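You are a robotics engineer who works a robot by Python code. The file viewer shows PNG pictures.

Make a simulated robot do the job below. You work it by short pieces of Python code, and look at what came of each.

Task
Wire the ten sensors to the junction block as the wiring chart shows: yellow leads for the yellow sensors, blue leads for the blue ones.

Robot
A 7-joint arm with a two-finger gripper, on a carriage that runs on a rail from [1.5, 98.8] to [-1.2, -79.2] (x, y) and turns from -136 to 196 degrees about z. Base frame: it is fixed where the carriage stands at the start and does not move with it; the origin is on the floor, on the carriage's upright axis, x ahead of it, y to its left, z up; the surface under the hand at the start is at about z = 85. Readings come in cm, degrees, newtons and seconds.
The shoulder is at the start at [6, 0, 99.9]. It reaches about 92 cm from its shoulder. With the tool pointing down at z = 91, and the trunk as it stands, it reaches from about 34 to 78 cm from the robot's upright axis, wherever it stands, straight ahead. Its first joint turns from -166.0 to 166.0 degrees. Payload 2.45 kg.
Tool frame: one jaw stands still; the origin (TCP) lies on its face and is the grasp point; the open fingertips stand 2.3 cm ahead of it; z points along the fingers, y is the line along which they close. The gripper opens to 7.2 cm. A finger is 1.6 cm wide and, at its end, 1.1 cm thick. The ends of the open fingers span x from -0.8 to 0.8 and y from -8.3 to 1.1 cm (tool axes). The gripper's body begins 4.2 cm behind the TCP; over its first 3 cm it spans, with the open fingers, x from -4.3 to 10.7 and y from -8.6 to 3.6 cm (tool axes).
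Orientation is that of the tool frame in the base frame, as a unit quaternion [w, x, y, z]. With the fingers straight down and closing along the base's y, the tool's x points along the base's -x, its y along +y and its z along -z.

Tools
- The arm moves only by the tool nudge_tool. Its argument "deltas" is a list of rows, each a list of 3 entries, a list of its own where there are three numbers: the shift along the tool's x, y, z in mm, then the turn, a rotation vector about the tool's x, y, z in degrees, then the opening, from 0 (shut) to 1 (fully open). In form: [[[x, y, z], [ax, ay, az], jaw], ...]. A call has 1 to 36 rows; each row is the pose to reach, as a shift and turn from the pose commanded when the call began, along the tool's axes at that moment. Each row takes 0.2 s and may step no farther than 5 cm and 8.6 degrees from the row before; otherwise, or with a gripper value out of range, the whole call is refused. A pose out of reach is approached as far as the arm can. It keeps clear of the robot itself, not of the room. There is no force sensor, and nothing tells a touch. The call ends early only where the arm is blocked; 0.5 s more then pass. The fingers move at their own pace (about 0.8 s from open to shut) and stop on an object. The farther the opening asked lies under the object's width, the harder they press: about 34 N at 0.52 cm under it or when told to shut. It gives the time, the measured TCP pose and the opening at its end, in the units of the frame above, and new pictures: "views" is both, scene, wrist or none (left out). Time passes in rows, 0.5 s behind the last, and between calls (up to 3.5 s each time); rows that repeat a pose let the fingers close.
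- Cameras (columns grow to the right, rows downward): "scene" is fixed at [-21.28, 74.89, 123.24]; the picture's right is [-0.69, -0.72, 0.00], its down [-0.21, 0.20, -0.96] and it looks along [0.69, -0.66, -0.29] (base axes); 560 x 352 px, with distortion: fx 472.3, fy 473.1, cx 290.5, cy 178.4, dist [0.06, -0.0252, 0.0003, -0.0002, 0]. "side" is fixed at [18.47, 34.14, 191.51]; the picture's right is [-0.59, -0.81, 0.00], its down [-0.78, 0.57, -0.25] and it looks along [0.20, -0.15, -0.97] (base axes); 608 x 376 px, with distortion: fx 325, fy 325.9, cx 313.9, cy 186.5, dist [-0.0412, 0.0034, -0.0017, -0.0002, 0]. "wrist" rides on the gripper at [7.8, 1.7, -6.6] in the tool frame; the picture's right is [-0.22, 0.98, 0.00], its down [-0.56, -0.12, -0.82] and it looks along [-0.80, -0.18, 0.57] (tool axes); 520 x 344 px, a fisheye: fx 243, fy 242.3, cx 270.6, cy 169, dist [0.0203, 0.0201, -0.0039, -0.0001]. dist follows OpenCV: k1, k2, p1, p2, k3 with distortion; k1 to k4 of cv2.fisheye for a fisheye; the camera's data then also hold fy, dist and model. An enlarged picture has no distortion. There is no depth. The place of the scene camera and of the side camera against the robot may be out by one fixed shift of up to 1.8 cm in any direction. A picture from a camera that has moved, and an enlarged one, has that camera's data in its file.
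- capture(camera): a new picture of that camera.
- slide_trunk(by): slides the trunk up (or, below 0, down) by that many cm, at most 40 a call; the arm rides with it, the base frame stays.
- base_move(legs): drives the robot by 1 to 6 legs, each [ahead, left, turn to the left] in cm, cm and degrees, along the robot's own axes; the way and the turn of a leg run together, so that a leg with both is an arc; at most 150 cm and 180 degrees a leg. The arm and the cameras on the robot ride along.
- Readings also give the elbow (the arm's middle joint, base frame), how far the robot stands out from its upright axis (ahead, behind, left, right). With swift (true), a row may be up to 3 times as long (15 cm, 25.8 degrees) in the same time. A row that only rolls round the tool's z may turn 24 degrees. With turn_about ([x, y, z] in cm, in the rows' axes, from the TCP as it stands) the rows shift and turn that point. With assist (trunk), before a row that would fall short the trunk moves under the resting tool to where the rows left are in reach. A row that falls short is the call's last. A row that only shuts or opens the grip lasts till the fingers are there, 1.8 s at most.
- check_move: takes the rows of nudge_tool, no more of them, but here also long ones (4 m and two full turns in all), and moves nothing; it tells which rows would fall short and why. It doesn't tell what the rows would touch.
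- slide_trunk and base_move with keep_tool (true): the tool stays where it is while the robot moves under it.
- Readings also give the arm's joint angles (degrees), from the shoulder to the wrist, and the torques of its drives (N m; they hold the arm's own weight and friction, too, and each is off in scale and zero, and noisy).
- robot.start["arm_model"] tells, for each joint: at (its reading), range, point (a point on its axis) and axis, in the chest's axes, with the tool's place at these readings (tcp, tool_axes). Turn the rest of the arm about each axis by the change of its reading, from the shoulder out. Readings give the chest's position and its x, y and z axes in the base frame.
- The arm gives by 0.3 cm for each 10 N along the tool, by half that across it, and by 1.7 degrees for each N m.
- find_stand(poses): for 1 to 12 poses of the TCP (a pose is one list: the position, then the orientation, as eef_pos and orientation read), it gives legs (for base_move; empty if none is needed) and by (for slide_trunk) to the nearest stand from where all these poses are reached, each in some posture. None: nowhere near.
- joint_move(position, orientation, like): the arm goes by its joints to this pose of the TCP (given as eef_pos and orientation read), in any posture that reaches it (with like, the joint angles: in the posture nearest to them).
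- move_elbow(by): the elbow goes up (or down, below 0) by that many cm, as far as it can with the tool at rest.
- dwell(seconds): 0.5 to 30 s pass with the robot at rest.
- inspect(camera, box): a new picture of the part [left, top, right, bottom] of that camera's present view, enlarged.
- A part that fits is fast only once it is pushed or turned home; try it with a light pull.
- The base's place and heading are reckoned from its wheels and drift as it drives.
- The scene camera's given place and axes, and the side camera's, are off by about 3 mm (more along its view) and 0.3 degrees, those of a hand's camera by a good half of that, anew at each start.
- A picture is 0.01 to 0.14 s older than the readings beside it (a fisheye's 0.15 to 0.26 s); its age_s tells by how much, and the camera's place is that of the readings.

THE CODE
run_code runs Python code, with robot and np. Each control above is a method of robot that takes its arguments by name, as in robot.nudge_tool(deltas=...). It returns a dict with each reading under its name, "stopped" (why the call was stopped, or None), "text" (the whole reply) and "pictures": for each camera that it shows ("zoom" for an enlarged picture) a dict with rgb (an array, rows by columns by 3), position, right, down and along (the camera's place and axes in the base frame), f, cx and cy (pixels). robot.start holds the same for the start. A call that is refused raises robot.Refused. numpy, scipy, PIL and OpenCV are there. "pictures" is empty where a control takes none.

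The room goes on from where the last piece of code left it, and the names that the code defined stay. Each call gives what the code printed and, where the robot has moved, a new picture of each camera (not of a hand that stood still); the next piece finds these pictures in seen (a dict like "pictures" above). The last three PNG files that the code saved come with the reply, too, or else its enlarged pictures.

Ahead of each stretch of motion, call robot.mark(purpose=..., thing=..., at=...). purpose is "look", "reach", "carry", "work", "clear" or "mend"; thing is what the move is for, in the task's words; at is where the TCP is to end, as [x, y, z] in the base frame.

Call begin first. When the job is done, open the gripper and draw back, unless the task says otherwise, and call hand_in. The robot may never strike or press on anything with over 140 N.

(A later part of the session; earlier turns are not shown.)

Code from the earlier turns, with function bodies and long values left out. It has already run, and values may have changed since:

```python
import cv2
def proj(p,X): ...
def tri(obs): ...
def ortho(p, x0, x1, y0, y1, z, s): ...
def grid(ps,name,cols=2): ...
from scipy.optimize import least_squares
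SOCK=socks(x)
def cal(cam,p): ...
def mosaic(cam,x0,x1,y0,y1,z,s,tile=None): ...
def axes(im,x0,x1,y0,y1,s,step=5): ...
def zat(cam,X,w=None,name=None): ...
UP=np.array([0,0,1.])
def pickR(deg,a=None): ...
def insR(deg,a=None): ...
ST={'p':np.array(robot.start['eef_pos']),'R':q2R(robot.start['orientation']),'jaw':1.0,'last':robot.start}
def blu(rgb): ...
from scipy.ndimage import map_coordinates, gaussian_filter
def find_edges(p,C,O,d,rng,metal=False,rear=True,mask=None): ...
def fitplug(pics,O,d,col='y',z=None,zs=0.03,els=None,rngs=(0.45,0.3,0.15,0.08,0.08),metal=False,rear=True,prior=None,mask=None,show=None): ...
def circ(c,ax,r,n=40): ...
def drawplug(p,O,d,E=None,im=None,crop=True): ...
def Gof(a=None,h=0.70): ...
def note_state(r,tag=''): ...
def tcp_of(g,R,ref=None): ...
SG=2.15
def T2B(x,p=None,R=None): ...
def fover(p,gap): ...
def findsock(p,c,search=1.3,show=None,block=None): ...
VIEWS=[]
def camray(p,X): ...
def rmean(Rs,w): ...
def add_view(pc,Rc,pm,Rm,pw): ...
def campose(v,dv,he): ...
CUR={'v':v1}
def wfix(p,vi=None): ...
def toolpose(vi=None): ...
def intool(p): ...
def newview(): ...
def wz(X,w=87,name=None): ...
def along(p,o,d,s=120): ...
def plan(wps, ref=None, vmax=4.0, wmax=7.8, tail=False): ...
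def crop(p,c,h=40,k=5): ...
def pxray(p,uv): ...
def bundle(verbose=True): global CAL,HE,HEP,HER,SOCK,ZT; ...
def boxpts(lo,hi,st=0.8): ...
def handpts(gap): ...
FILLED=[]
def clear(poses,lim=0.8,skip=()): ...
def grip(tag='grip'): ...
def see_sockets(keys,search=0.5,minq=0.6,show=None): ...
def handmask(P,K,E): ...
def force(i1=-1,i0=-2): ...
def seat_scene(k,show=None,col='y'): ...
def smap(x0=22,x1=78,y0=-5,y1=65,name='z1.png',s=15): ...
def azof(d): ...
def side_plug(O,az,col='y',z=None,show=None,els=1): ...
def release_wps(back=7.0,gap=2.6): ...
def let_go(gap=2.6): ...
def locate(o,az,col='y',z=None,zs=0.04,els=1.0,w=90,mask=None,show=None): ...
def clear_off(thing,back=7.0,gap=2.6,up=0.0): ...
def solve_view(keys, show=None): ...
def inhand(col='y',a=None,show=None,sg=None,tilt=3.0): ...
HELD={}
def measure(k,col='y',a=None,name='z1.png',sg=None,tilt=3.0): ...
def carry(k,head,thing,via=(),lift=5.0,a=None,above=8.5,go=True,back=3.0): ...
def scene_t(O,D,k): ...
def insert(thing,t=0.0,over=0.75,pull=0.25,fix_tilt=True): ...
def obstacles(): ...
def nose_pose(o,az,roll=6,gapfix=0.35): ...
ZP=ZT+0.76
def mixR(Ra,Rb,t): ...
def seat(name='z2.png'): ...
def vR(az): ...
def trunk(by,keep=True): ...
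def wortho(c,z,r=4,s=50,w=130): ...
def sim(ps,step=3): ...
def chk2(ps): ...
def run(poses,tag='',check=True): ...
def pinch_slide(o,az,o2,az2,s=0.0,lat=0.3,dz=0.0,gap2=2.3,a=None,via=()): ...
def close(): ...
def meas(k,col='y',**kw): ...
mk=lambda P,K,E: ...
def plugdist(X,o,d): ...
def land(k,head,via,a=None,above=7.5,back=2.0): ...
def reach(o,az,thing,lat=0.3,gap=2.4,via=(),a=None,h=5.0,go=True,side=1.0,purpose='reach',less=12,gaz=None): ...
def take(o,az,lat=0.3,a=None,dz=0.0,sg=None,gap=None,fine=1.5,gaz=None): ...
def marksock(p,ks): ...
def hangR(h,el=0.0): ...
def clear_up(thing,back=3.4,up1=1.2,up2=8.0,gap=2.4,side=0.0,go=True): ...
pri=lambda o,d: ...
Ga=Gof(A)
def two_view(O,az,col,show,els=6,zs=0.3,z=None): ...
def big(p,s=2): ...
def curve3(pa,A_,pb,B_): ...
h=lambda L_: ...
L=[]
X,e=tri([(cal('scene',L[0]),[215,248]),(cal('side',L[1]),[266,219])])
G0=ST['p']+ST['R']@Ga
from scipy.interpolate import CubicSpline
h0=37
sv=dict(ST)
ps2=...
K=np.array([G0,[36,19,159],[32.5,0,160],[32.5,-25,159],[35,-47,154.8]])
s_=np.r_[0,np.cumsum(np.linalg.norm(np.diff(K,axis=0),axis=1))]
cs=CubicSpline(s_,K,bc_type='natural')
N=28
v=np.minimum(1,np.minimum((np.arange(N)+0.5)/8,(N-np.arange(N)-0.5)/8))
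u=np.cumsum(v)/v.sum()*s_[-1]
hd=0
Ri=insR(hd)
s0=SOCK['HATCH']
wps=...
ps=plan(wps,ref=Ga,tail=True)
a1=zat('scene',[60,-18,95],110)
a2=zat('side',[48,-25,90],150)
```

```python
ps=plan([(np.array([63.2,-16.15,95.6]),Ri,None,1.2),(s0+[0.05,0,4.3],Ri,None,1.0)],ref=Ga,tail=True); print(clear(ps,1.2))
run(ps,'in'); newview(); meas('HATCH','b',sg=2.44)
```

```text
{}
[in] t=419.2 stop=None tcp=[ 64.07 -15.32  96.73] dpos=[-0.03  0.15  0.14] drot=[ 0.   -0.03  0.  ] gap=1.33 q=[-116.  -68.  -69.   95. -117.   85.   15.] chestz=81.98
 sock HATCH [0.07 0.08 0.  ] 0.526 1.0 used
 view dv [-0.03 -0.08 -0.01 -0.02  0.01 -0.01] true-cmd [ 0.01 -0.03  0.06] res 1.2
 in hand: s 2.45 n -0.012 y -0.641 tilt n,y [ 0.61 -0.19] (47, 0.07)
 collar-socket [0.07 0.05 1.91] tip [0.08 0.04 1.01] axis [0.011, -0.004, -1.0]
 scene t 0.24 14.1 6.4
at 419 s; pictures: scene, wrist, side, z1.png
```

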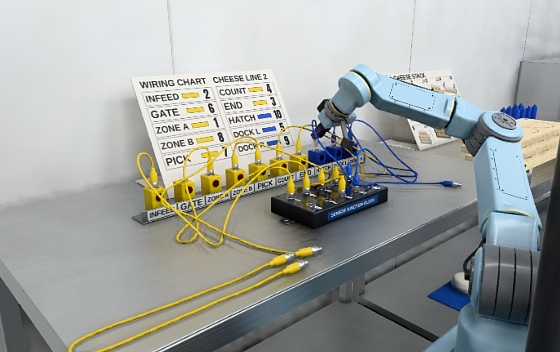

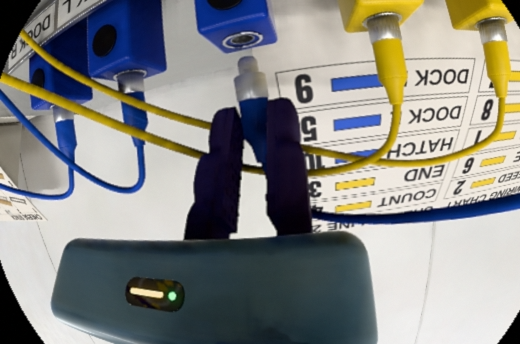

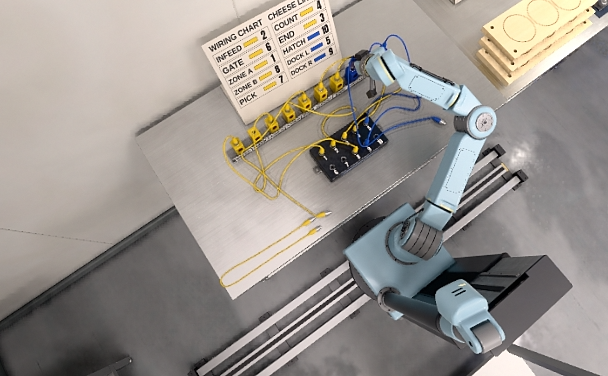

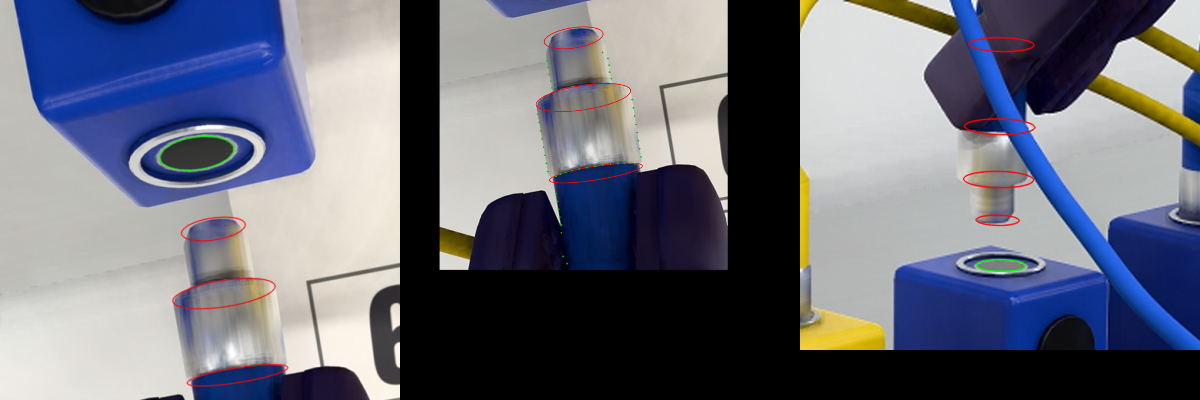

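```python
insert('blue plug into the HATCH sensor',t=0.19)
```

```text
[insert] t=421.3 stop=None tcp=[ 63.82 -15.48  94.84] dpos=[-0.02 -0.   -0.13] drot=[0.   0.33 0.  ] gap=1.33 q=[-115.  -69.  -70.   98. -118.   83.   17.] chestz=81.95
at 421 s; pictures: scene, wrist, side, z2.png
```

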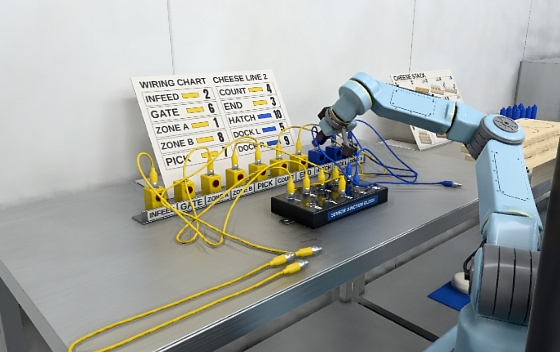

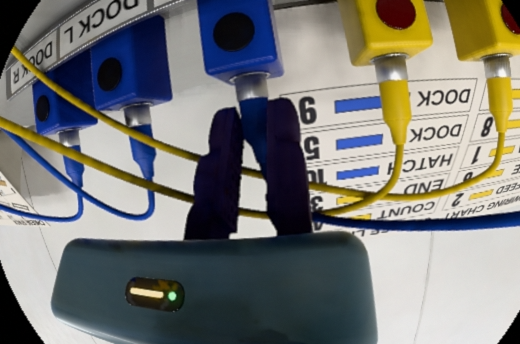

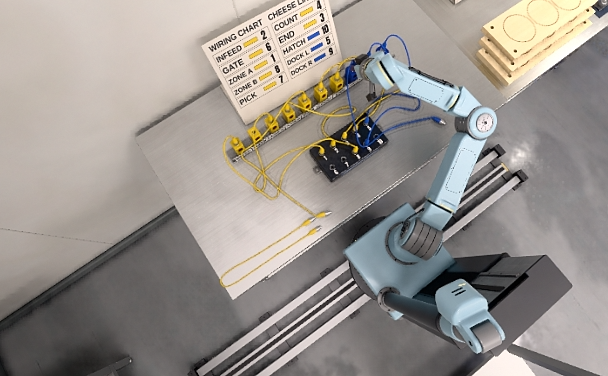

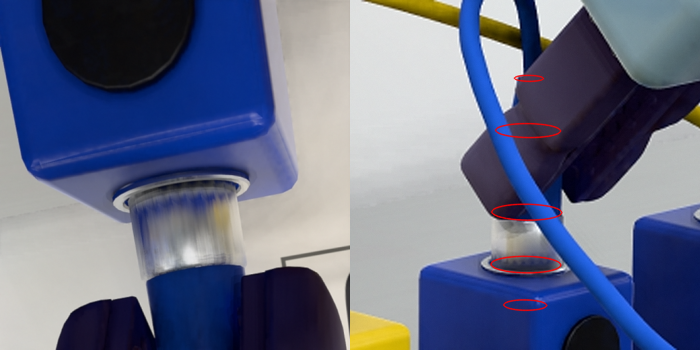

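```python
FILLED.append('HATCH')
clear_up('blue plug in the HATCH sensor',back=5.2,up1=0.0,up2=7.0,side=0.0)
smap(22,72,-50,20,'z1.png',16)
a1=zat('scene',[45,-15,90],130); a2=zat('side',[44,-8,91],70); grid([a1,a2],'z2.png',2)
```

```text
{}
[clear] t=423.5 stop=None tcp=[ 59.43 -14.97 106.22] dpos=[-0.17  0.21  0.01] drot=[ 0.04 -0.18 -0.11] gap=2.44 q=[-112.  -59.  -62.   90. -109.   91.    8.] chestz=81.88
at 423 s; pictures: scene, wrist, side, z1.png, z2.png
```

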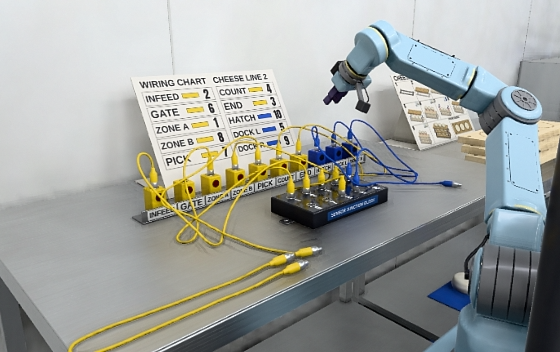

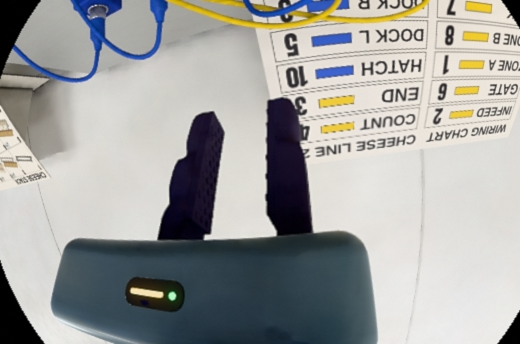

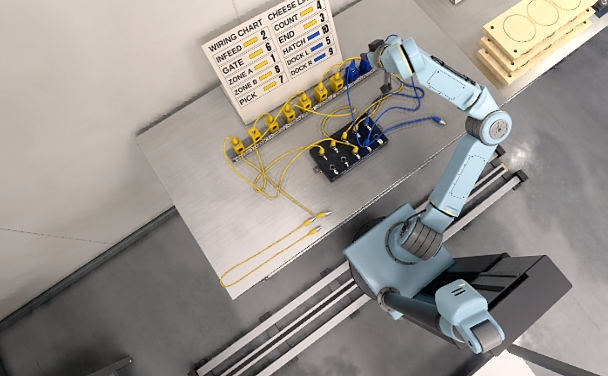

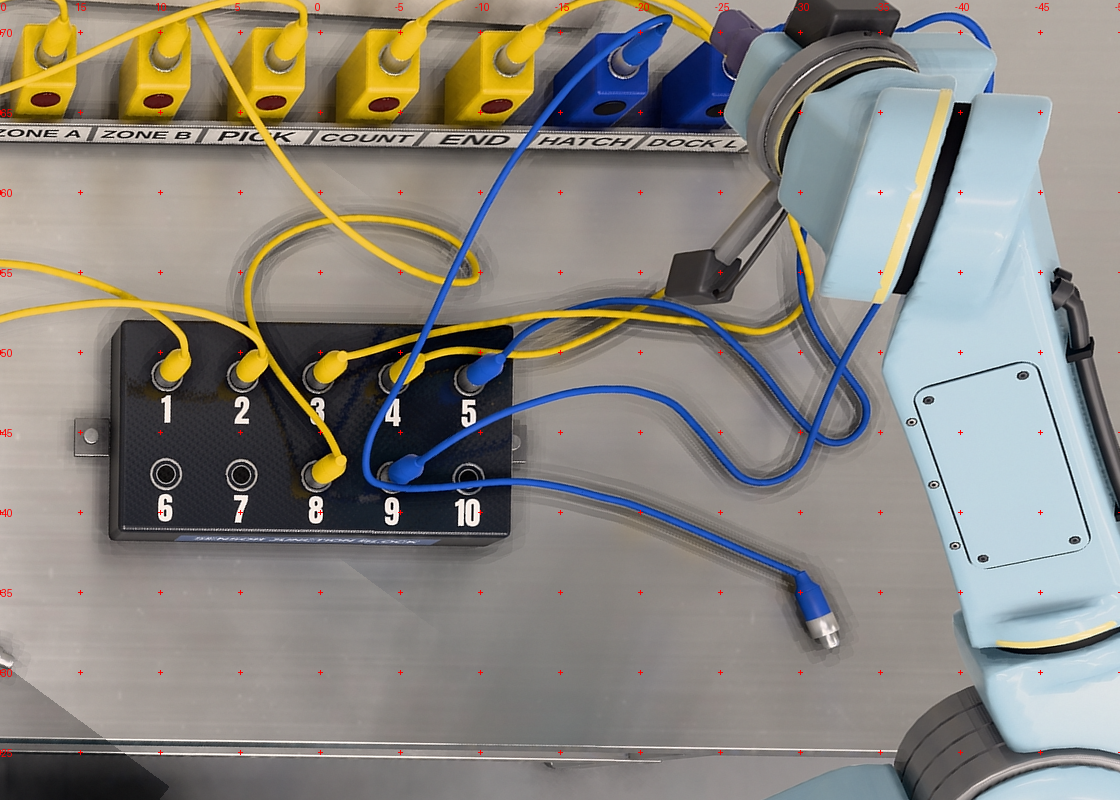

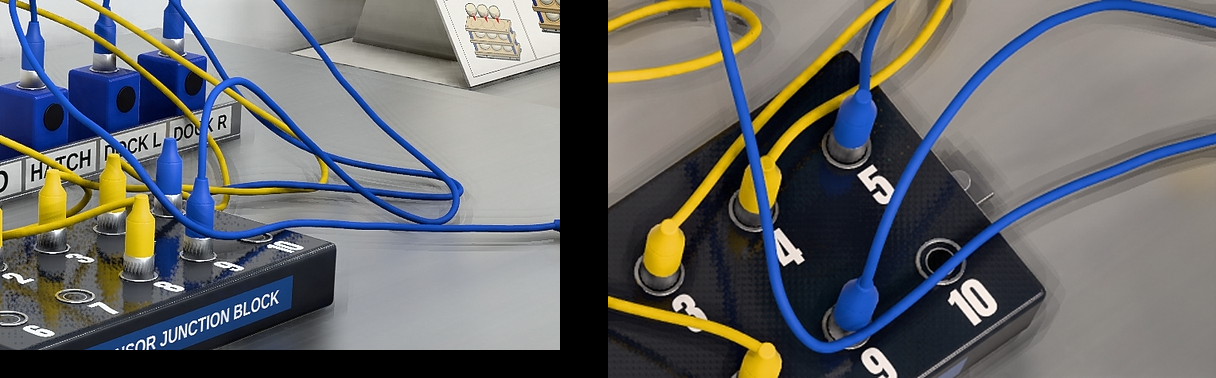

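```python
sh=[]; o,d=two_view([32.6,-31.6,ZP],-156,'b',sh,els=2,zs=0.05); az=azof(d); grid(sh,'z1.png',2)
print(ST['last']['elbow'])
for haz in(az,az+15):
    via=[(np.array([48,-22,108.]),mixR(ST['R'],pickR(haz,33),0.4)),(np.array([38,-28,102.]),mixR(ST['R'],pickR(haz,33),0.8))]
    ps=reach(o,haz,'x',lat=0.4,gap=2.6,via=via,go=False,side=0.5,gaz=az); chk2(ps); sim(ps,4)
```

```text
[ 32.43 -31.63  85.78] -155.5 el -0.0 (98, 0.19)
[21.96, -30.03, 104.47]
rows 16 way {} grasp {}
every row is in reach
[ 50. -21. 108.] [-102.  -46.  -67.   80.  -93.  116.  -28.] 0.0
[ 41. -26. 105.] [-93. -35. -84.  81. -94. 137. -68.] 0.0
[ 34. -30.  94.] [ -93.  -35.  -99.  100. -101.  138.  -76.] 0.0
[ 34. -30.  91.] [-103.  -35. -111.  102. -107.  143.  -77.] 0.0
[ 34. -30.  90.] [-103.  -37. -111.  102. -108.  142.  -76.] 0.0
rows 16 way {} grasp {}
every row is in reach
[ 51. -21. 108.] [-101.  -47.  -66.   81.  -94.  115.  -32.] 0.0
[ 41. -26. 105.] [-92. -35. -81.  83. -94. 133. -73.] 0.0
[ 34. -30.  94.] [ -88.  -35.  -92.  105. -102.  131.  -82.] 0.0
[ 34. -30.  91.] [ -98.  -34. -104.  109. -109.  134.  -80.] 0.0
[ 34. -30.  90.] [ -99.  -35. -105.  109. -110.  134.  -79.] 0.0
at 423 s; pictures: scene, wrist, side, z1.png
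```

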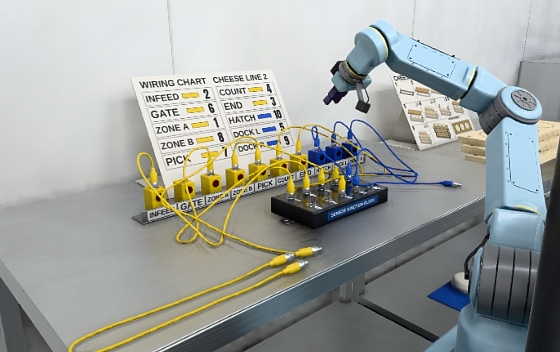

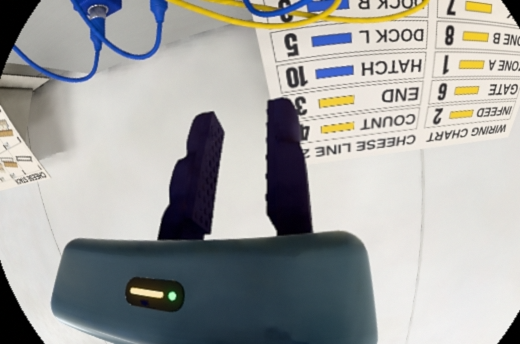

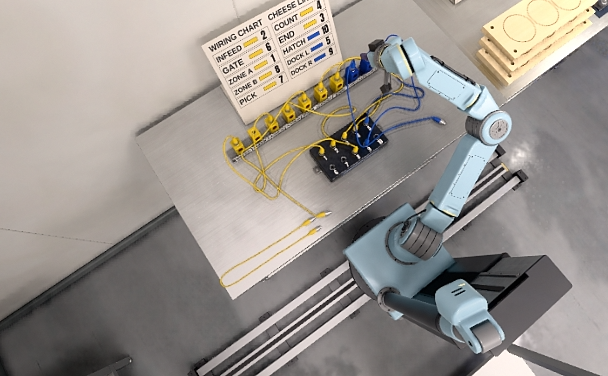

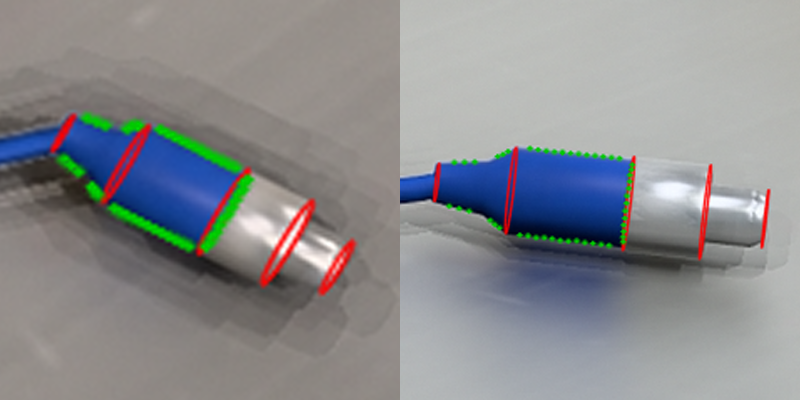

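```python
haz=-146
via=[(np.array([48,-22,108.]),mixR(ST['R'],pickR(haz,33),0.4)),(np.array([38,-28,102.]),mixR(ST['R'],pickR(haz,33),0.8))]
reach(o,haz,'free plug of the HATCH lead',lat=0.45,gap=2.6,via=via,side=0.3,gaz=az)
o,d=locate(o,az,'b'); az=azof(d); print(ST['last']['elbow'])
```

```text
rows 16 way {} grasp {}
[reach] t=426.8 stop=None tcp=[ 34.25 -28.81  92.43] dpos=[-0.19  0.11  0.15] drot=[-0.1  -0.05 -0.23] gap=2.57 q=[-100.  -34. -106.  106. -109.  138.  -79.] chestz=81.92
wrist [ 32.47 -31.62  85.79] -155.6 el -0.1 (34, 0.02) moved [0.04 0.01 0.  ]
[13.65, -22.88, 115.0]
at 427 s; pictures: scene, wrist, side, z1.png
```

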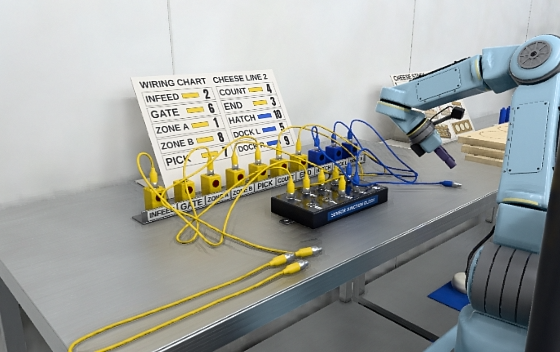

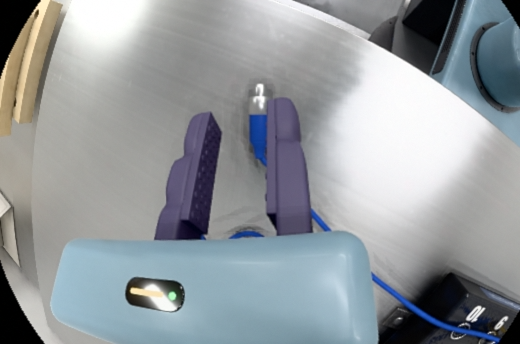

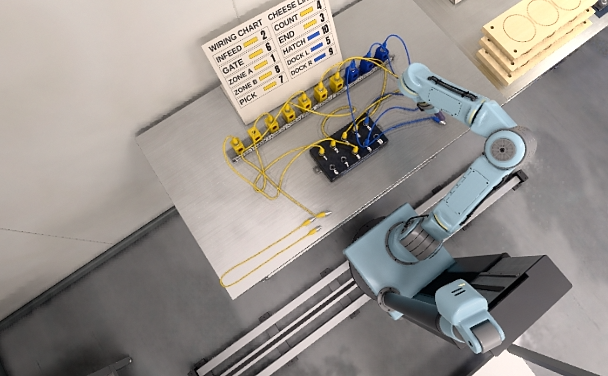

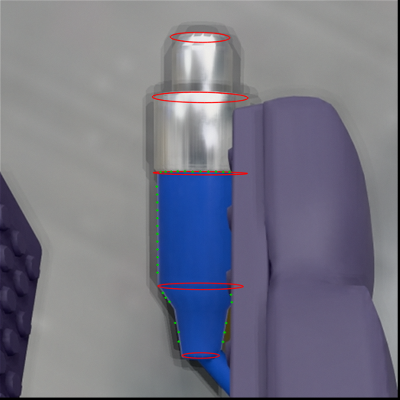

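```python
take(o,haz,lat=0.45,gaz=az)
g=ST['p']+ST['R']@Ga; R0=ST['R']; Ri=insR(0); Rh=insR(10,28)
wps=[(g+[0.2,0.2,5],R0,None,2.5),(np.array([39,-26,108]),mixR(R0,Rh,0.45)),(np.array([46,-23,124]),mixR(R0,Rh,0.9)),(np.array([50,-21,125]),Rh,None,2.5)]
ps=plan(wps,ref=Ga,tail=True); print(len(ps),clear(ps[2:],1.5)); chk2(ps); sim(ps,4)
```

```text
take {}
[take] t=429.0 stop=None tcp=[ 34.48 -29.07  87.36] dpos=[-0.17  0.09  0.12] drot=[-0.12 -0.17 -0.07] gap=1.3 q=[-101.  -41. -107.  110. -110.  135.  -70.] chestz=81.92
20 {}
every row is in reach
[ 35. -30.  94.] [ -94.  -34.  -98.  101. -103.  135.  -79.] 0.0
[ 38. -27. 105.] [-83. -36. -75.  87. -91. 132. -71.] 0.0
[ 42. -25. 116.] [-85. -41. -59.  72. -86. 123. -55.] 0.0
[ 47. -23. 124.] [-92. -48. -46.  70. -86. 100. -28.] 0.0
[ 50. -21. 125.] [-96. -51. -44.  74. -90.  88. -15.] 0.0
[ 50. -21. 125.] [-96. -51. -44.  74. -90.  88. -15.] 0.0
at 429 s; pictures: scene, wrist, side
```

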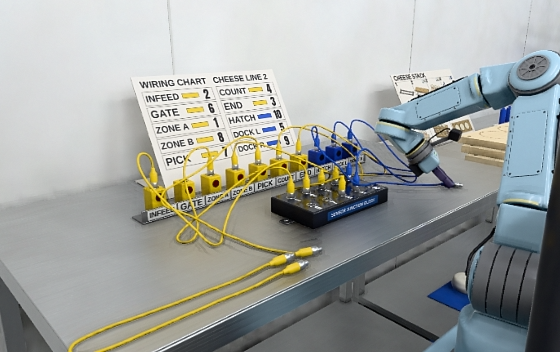

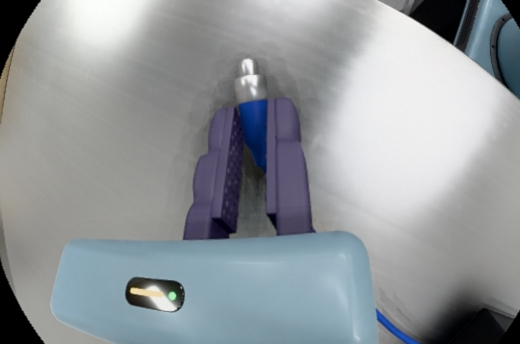

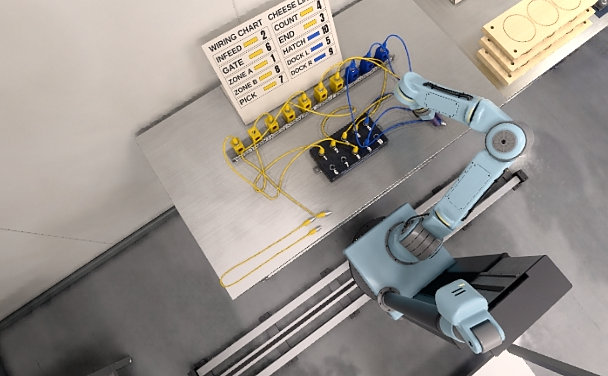

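```python
wps=[(g+[0.2,0.3,5],R0,None,2.5),(np.array([37,-24,108]),mixR(R0,Rh,0.45)),(np.array([42,-20,123]),mixR(R0,Rh,0.9),None,3.2),(np.array([49,-21,125]),Rh,None,2.5)]
ps=plan(wps,ref=Ga,tail=True)
robot.mark(purpose='carry',thing='HATCH lead to port 10, slack behind the block',at=tcp_of(SOCK[10]+[0,0,SG],Ri,Ga)); run(ps,'high')
a1=zat('scene',[50,-15,102],170); a2=zat('side',[52,-16,94],130); grid([a1,a2],'z1.png',2)
```

```text
[high] t=433.6 stop=None tcp=[ 47.12 -20.42 125.63] dpos=[-0.04  0.16  0.05] drot=[0.22 0.13 0.31] gap=1.3 q=[-96. -52. -41.  76. -92.  91. -15.] chestz=81.9
at 434 s; pictures: scene, wrist, side, z1.png
```

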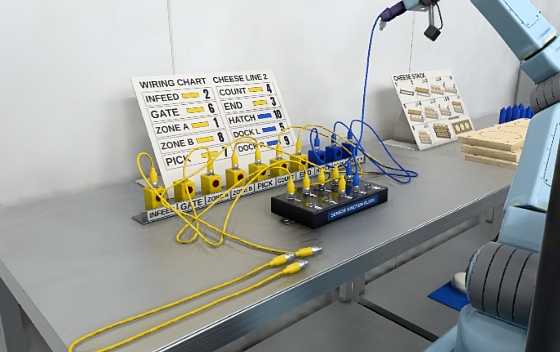

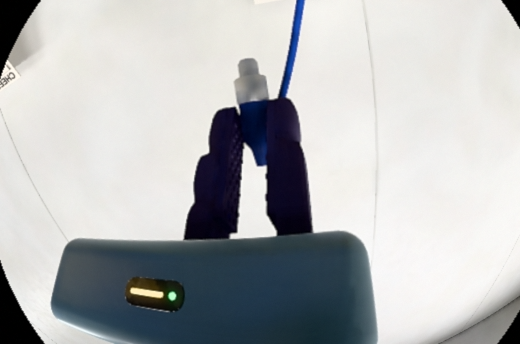

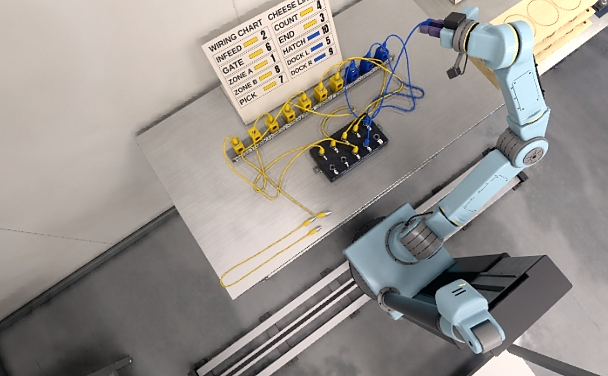

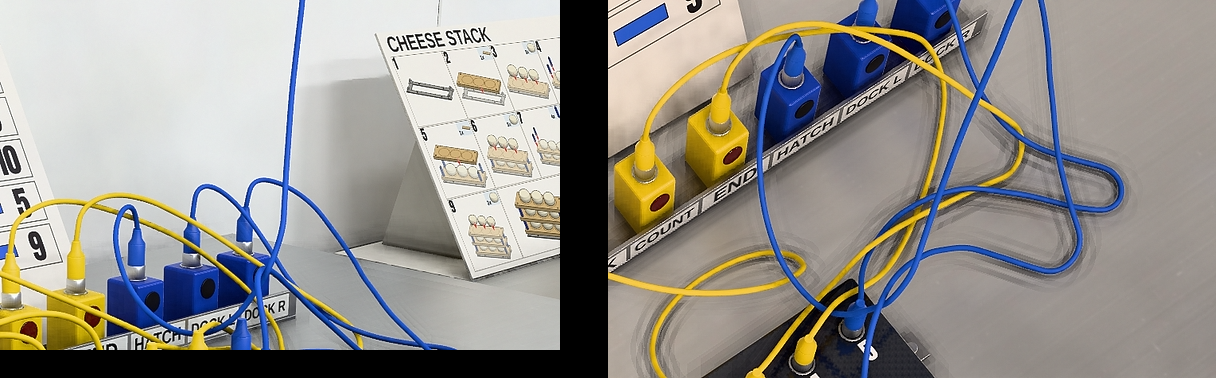

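```python
via=[(np.array([53,-23,114.]),insR(8,32),None,3.2),(np.array([49,-17,105.]),insR(4,38),None,3.2)]
land(10,0,via,above=10.5,back=0.0)
meas(10,'b')
```

```text
rows 17 way {} seated {}
[carry] t=437.0 stop=None tcp=[40.09 -7.31 93.92] dpos=[ 0.01  0.01 -0.08] drot=[-0.11 -0.39 -0.04] gap=1.3 q=[ -93.  -63.  -48.  139. -109.   88.   43.] chestz=81.73
 sock 10 [-0.64  0.13  0.  ] 0.608 0.38 
 view dv [0. 0. 0. 0. 0. 0.] true-cmd [ 0.06 -0.02 -0.01] res 0.0
 in hand: s 2.31 n -0.137 y -0.635 tilt n,y [0.52 0.36] (45, 0.13)
 collar-socket [0.05 0.08 1.99] tip [0.07 0.09 1.09] axis [0.013, 0.006, -1.0]
 scene t 0.16 21.5 4.6
at 437 s; pictures: scene, wrist, side, z1.png
```

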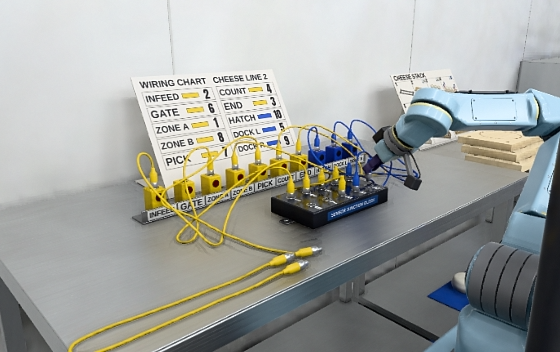

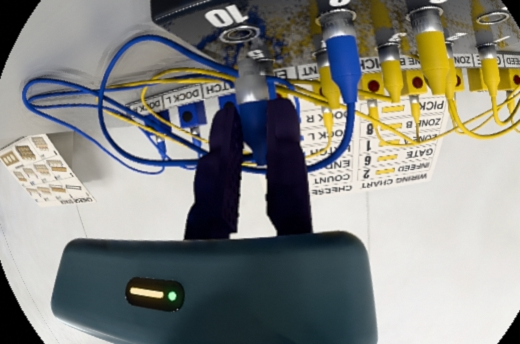

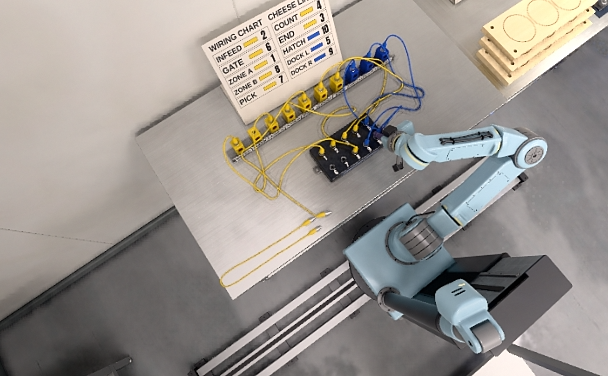

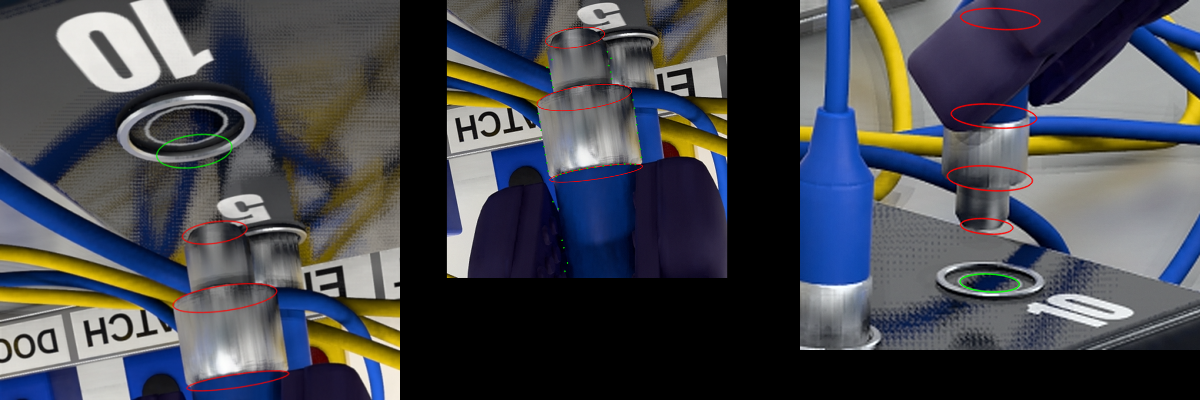

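```python
r=robot.capture(camera='wrist'); print({k:v for k,v in r.items() if k not in('pictures','text')}); print(r['pictures']['wrist']['position'],CUR['pw']['position'])
newview()
def ringfit(p,c,search=0.9,show=None):
    s=60; r=1.3+search; c=np.array(c,float)
    im=ortho(p,c[0]-r,c[0]+r,c[1]-r,c[1]+r,c[2],s); b=gaussian_filter(im.astype(np.float32).min(-1),1.0)
    n=int(1.15*s); yy,xx=np.mgrid[-n:n+1,-n:n+1]; rr=np.hypot(xx,yy)/s
    t=gaussian_filter((((rr>.54)&(rr<.63))*0.6+((rr>.83)&(rr<.99))*1.0).astype(np.float32),2)
    m=cv2.matchTemplate(b,t,cv2.TM_CCOEFF_NORMED); j,i=np.unravel_index(m.argmax(),m.shape); cu,cv_=i+n+0.,j+n+0.
    im=np.ascontiguousarray(im)
    for rad in(.53,.63,.83,.99): cv2.circle(im,(int(cu*16),int(cv_*16)),int(rad*s*16),(255,0,0),1,cv2.LINE_AA,4)
    if show is not None: show.append(cv2.resize(im,(400,400)))
    return np.array([c[0]+r-cv_/s,c[1]+r-cu/s,c[2]]),m.max()
sh=[]
for k in(10,7):
    p=wz(SOCK[k],80); X,q_=ringfit(p,SOCK[k],show=sh); print(k,X-SOCK[k],q_, findsock(p,SOCK[k],0.9,sh))
grid(sh,'z1.png',4)
```

```text
{'stopped': None, 'taken': ''}
[30.09 -5.7  93.12] [30.09 -5.7  93.12]
10 [-0.62  0.08  0.  ] 0.45987794 (array([40.83, -7.93, 88.64]), np.float64(0.6073611444936894), 0.3888888888888889, 0.5261878371238708)
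7 [-0.68 -0.77  0.  ] 0.29770416 (array([40.99,  4.93, 88.64]), np.float64(0.7521708500375507), 0.7777777777777778, 0.39099568128585815)
at 437 s; pictures: z1.png
```

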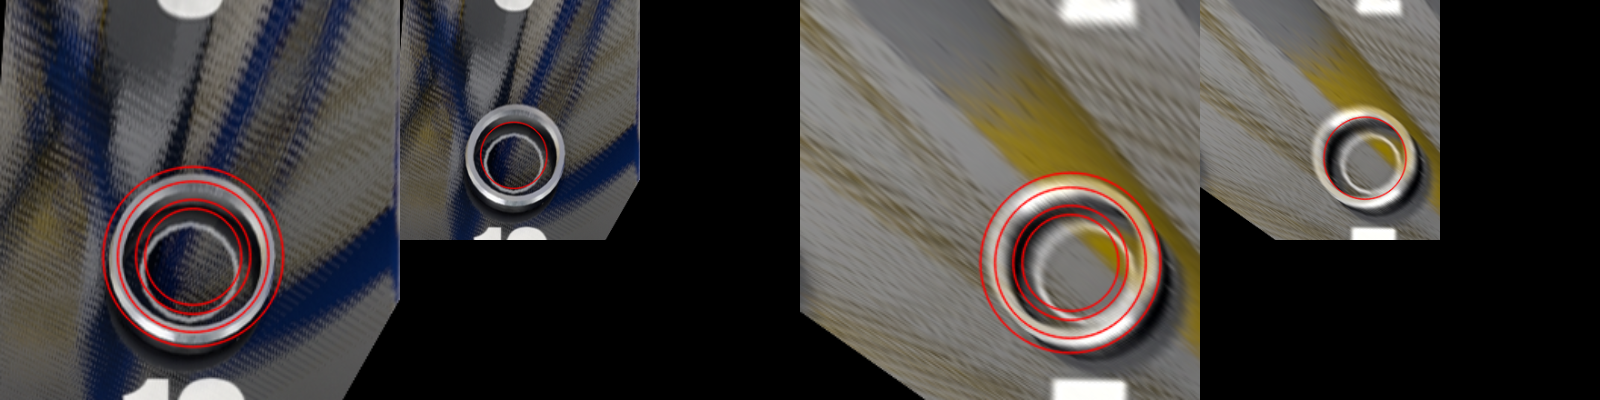

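```python
def solve_manual(obs,sig=0.15):
    v=VIEWS[CUR['v']]; ob=[]
    for k,dxy,rad in obs:
        p=wz(SOCK[k],80); X=SOCK[k]+[dxy[0],dxy[1],0]; ob.append((k,camray(p,X),np.linalg.norm(X-p['position'])*0.525/rad))
    def f(x):
        pos,Rc,_,_=campose(v,x,HE); r=list(x/[sig*.7,sig*.7,sig,.15,.15,.15])
        for k,ry,D in ob:
            u=Rc@(SOCK[k]-pos); n=np.linalg.norm(u); r+=list((u/n-ry)/0.0015)+[(n-D)/(0.02*n)]
        return np.array(r)
    s=least_squares(f,np.zeros(6)); v['dv']=s.x; pt,Rt=toolpose(); print(' view dv',s.x,'true-cmd',pt-ST['p'],'res',np.abs(s.fun).max().round(1))
def held_show(k,col,a=None,sg=None):
    sh=[]; o,d=inhand(col,a,sh,sg,3.0); pt,Rt=toolpose(); O=T2B(o,pt,Rt); D=Rt@d; HELD.update(o=o,d=d,O=O,D=D,k=k,col=col,ok=True,a=a)
    print(' collar-socket',O-SOCK[k],'tip',(O+0.9*D-SOCK[k]),'axis',D.round(3).tolist()); t,s1,s2,r_=scene_t(O,D,k); print(' scene t',round(t,2),s1,s2)
    p=wz(0.5*(O+SOCK[k]),100); im=drawplug(p,O,D,crop=False); cv2.polylines(im,[(proj(p,circ(SOCK[k],UP,0.53))*16).astype(np.int32)],False,(0,255,0),1,cv2.LINE_AA,4)
    ps=zat('scene',SOCK[k]+[0,0,2],45); im2=drawplug(ps,O+t*r_,D,crop=False); cv2.polylines(im2,[(proj(ps,circ(SOCK[k],UP,0.53))*16).astype(np.int32)],False,(0,255,0),1,cv2.LINE_AA,4)
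    grid([cv2.resize(im,(600,600),interpolation=cv2.INTER_AREA),cv2.resize(im2[:,105:455],(600,600),interpolation=cv2.INTER_CUBIC)],'z1.png',2)
solve_manual([(10,(-0.80,0.09),0.495),(7,(-0.80,-0.91),0.49)])
held_show(10,'b')
```

```text
view dv [ 0.    0.09  0.34  0.02 -0.01  0.05] true-cmd [0.06 0.06 0.33] res 2.3
 in hand: s 2.26 n -0.878 y -0.626 tilt n,y [-3.32  1.85] (40, 0.45)
 collar-socket [-0.82  0.24  2.37] tip [-0.87  0.26  1.47] axis [-0.054, 0.032, -0.998]
 scene t -0.32 7.1263137 3.878778
at 437 s; pictures: z1.png
```

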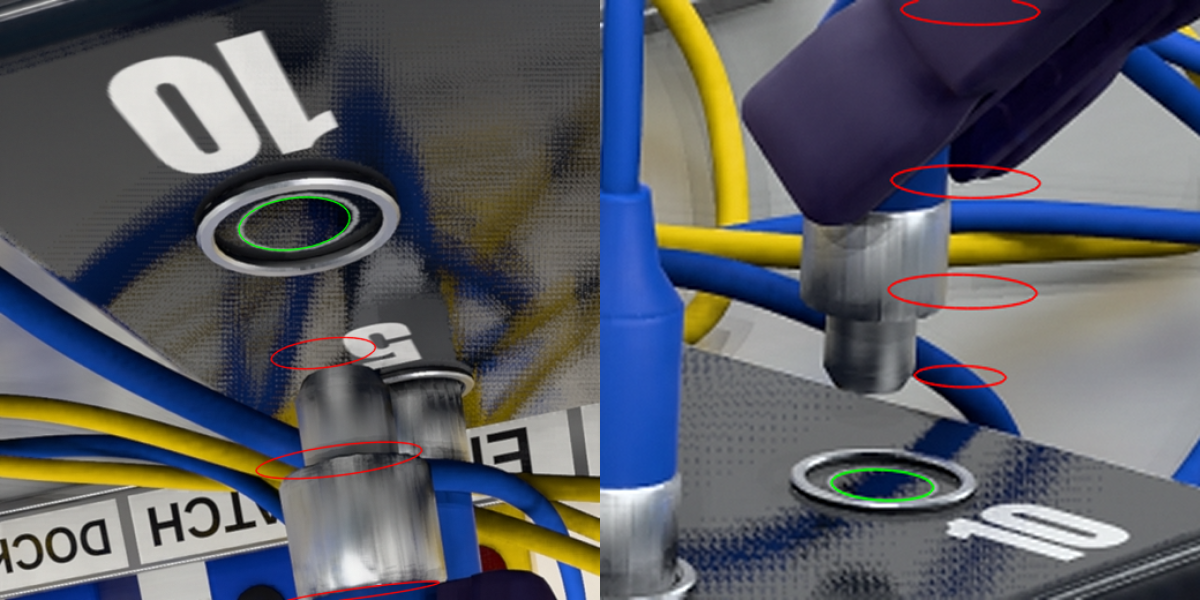

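```python
aa=np.radians(45); d0=np.array([np.cos(aa),0,np.sin(aa)]); n0=np.array([-np.sin(aa),0,np.cos(aa)])
dh=d0+np.radians(0.52)*n0+np.radians(0.36)*np.array([0,1,0]); dh/=np.linalg.norm(dh)
m=Gof(45)+(2.31-2.1)*d0-0.137*n0; m[1]=-0.635; oh=m+2.1*dh
def held_set(k,col,o,d,a=None):
    pt,Rt=toolpose(); O=T2B(o,pt,Rt); D=Rt@d; HELD.update(o=o,d=d,O=O,D=D,k=k,col=col,ok=True,a=a)
    print(' collar-socket',O-SOCK[k],'tip',(O+0.9*D-SOCK[k]),'axis',D.round(3).tolist()); t,s1,s2,r_=scene_t(O,D,k); print(' scene t',round(t,2),s1,s2)
    p=wz(0.5*(O+SOCK[k]),100); im=drawplug(p,O,D,crop=False); cv2.polylines(im,[(proj(p,circ(SOCK[k],UP,0.53))*16).astype(np.int32)],False,(0,255,0),1,cv2.LINE_AA,4)
    ps=zat('scene',SOCK[k]+[0,0,2],45); im2=drawplug(ps,O+t*r_,D,crop=False); cv2.polylines(im2,[(proj(ps,circ(SOCK[k],UP,0.53))*16).astype(np.int32)],False,(0,255,0),1,cv2.LINE_AA,4)
    grid([cv2.resize(im,(600,600),interpolation=cv2.INTER_AREA),cv2.resize(im2[:,105:455],(600,600),interpolation=cv2.INTER_CUBIC)],'z1.png',2)
held_set(10,'b',oh,dh)
```

```text
collar-socket [0.06 0.17 2.32] tip [0.07 0.18 1.42] axis [0.013, 0.006, -1.0]
 scene t 0.08 14.365605 4.735078
at 437 s; pictures: z1.png
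```

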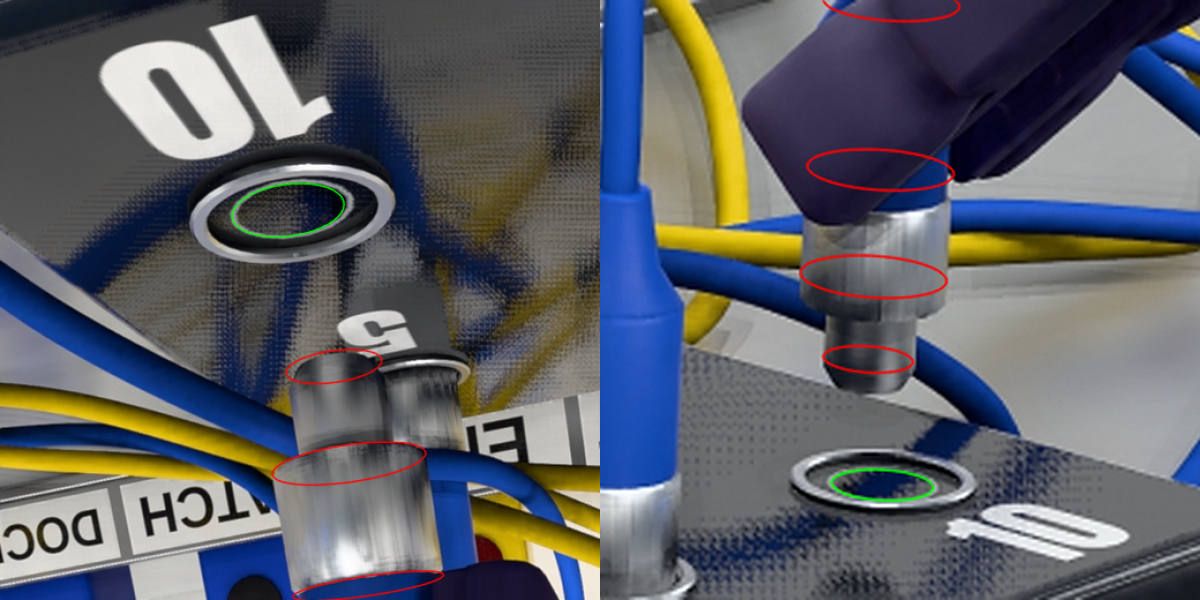

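```python
r=robot.dwell(seconds=0.5); note_state(r,'dwell'); newview()
sh=[]; p=wz(SOCK[10],80); print(ringfit(p,SOCK[10],show=sh)[0]-SOCK[10]); solve_view([10],sh); grid(sh,'z2.png',2)
held_set(10,'b',oh,dh)
```

```text
[dwell] t=437.5 stop=None tcp=[40.08 -7.31 93.95] dpos=[ 0.    0.01 -0.05] drot=[-0.11 -0.39 -0.04] gap=1.3 q=[ -93.  -63.  -48.  139. -109.   88.   43.] chestz=81.73
[ 0.   -0.05  0.  ]
 sock 10 [-0.16 -0.01  0.  ] 0.519 1.0 used
 view dv [ 0.03  0.04  0.05  0.01 -0.01  0.  ] true-cmd [0.09 0.02 0.06] res 0.7
 collar-socket [0.08 0.12 2.05] tip [0.1  0.13 1.15] axis [0.013, 0.005, -1.0]
 scene t 0.1 20.532248 4.7936053
at 438 s; pictures: scene, wrist, side, z2.png, z1.png
```

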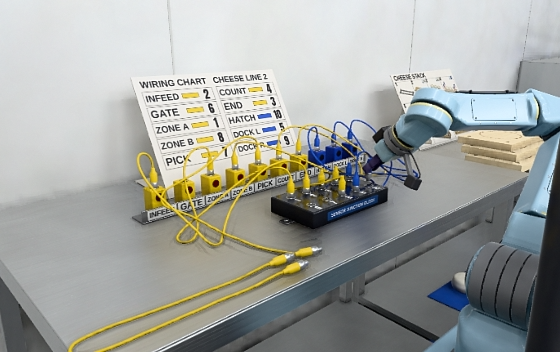

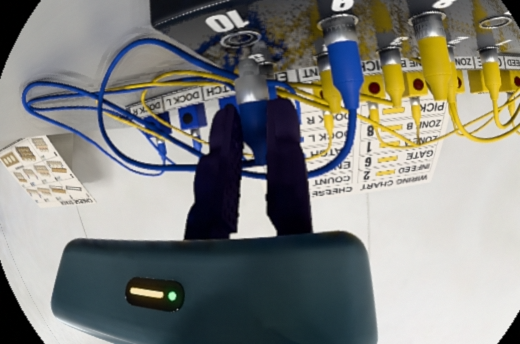

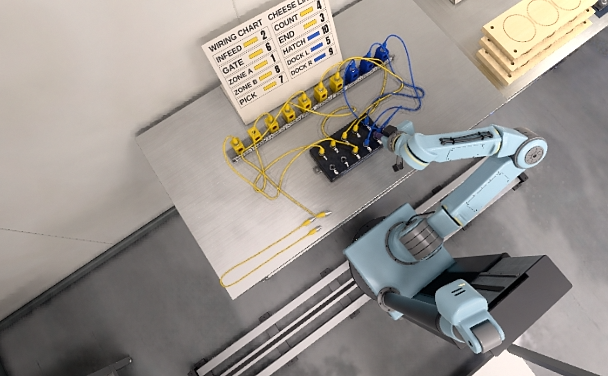

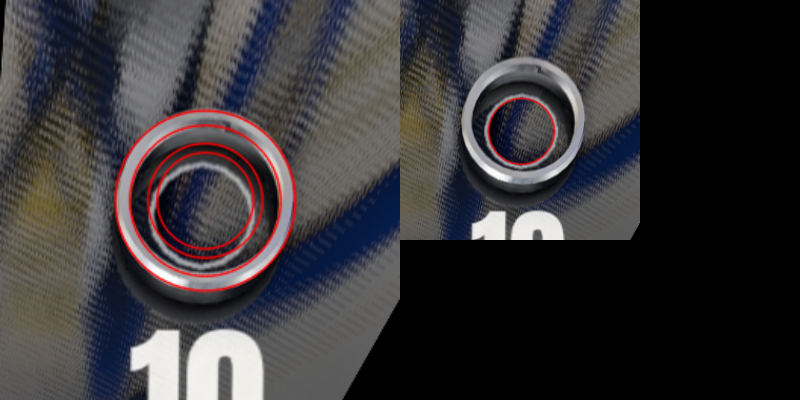

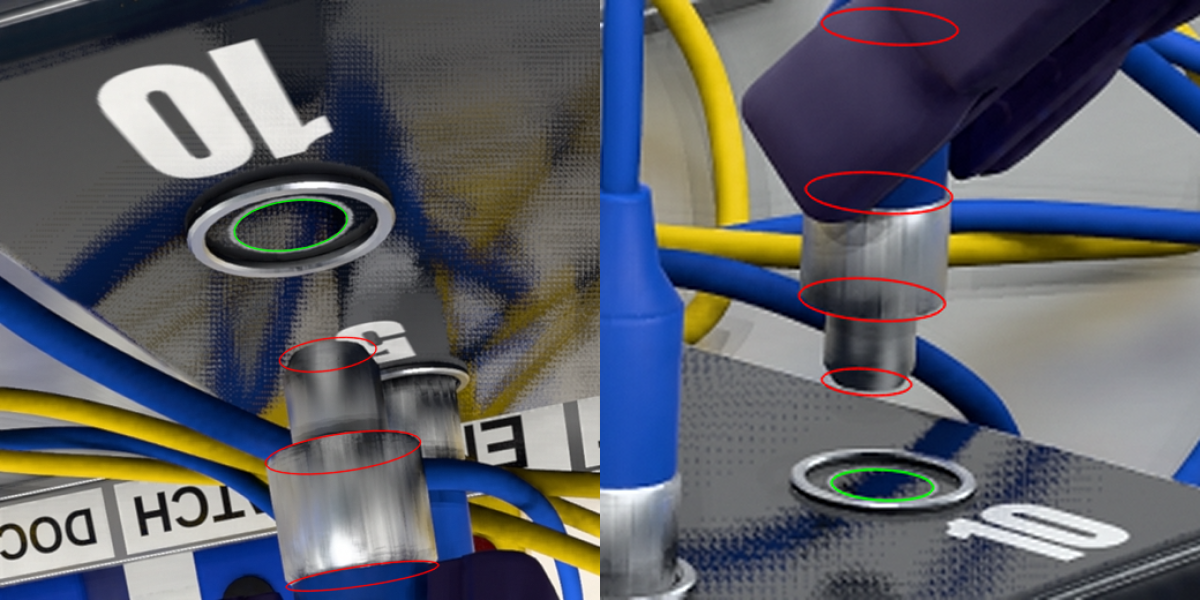

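```python
insert('HATCH lead into port 10',t=0.07)
```

```text
[insert] t=439.8 stop=None tcp=[39.94 -7.3  91.97] dpos=[ 0.02  0.13 -0.24] drot=[0.   0.33 0.  ] gap=1.3 q=[ -93.  -64.  -50.  142. -111.   87.   45.] chestz=81.76
at 440 s; pictures: scene, wrist, side, z2.png
```

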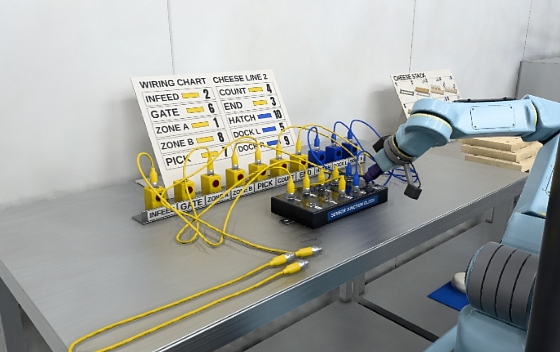

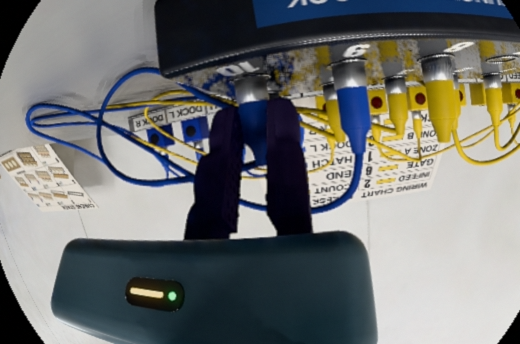

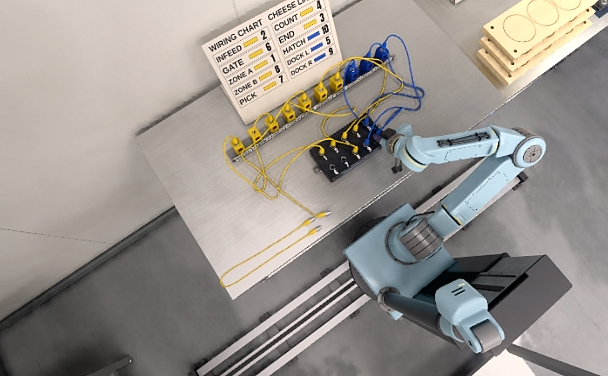

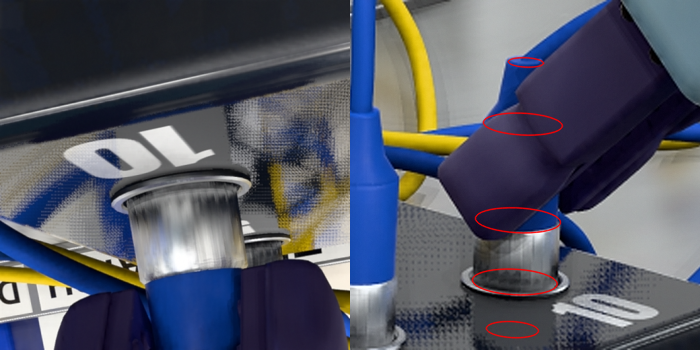

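```python
FILLED.append(10)
clear_off('blue plug in port 10',back=6.5,gap=2.3,up=1.0)
smap(22,78,-35,65,'z1.png',11)
im=mosaic('side',25,45,10,32,ZP,35); axes(im,25,45,10,32,35,1).save('z2.png')
```

```text
[clear] t=441.5 stop=None tcp=[35.23 -6.83 97.91] dpos=[-0.09  0.3   0.1 ] drot=[0.   0.44 0.  ] gap=2.33 q=[ -87.  -62.  -36.  138. -100.   92.   38.] chestz=81.75
at 441 s; pictures: scene, wrist, side, z1.png, z2.png
```

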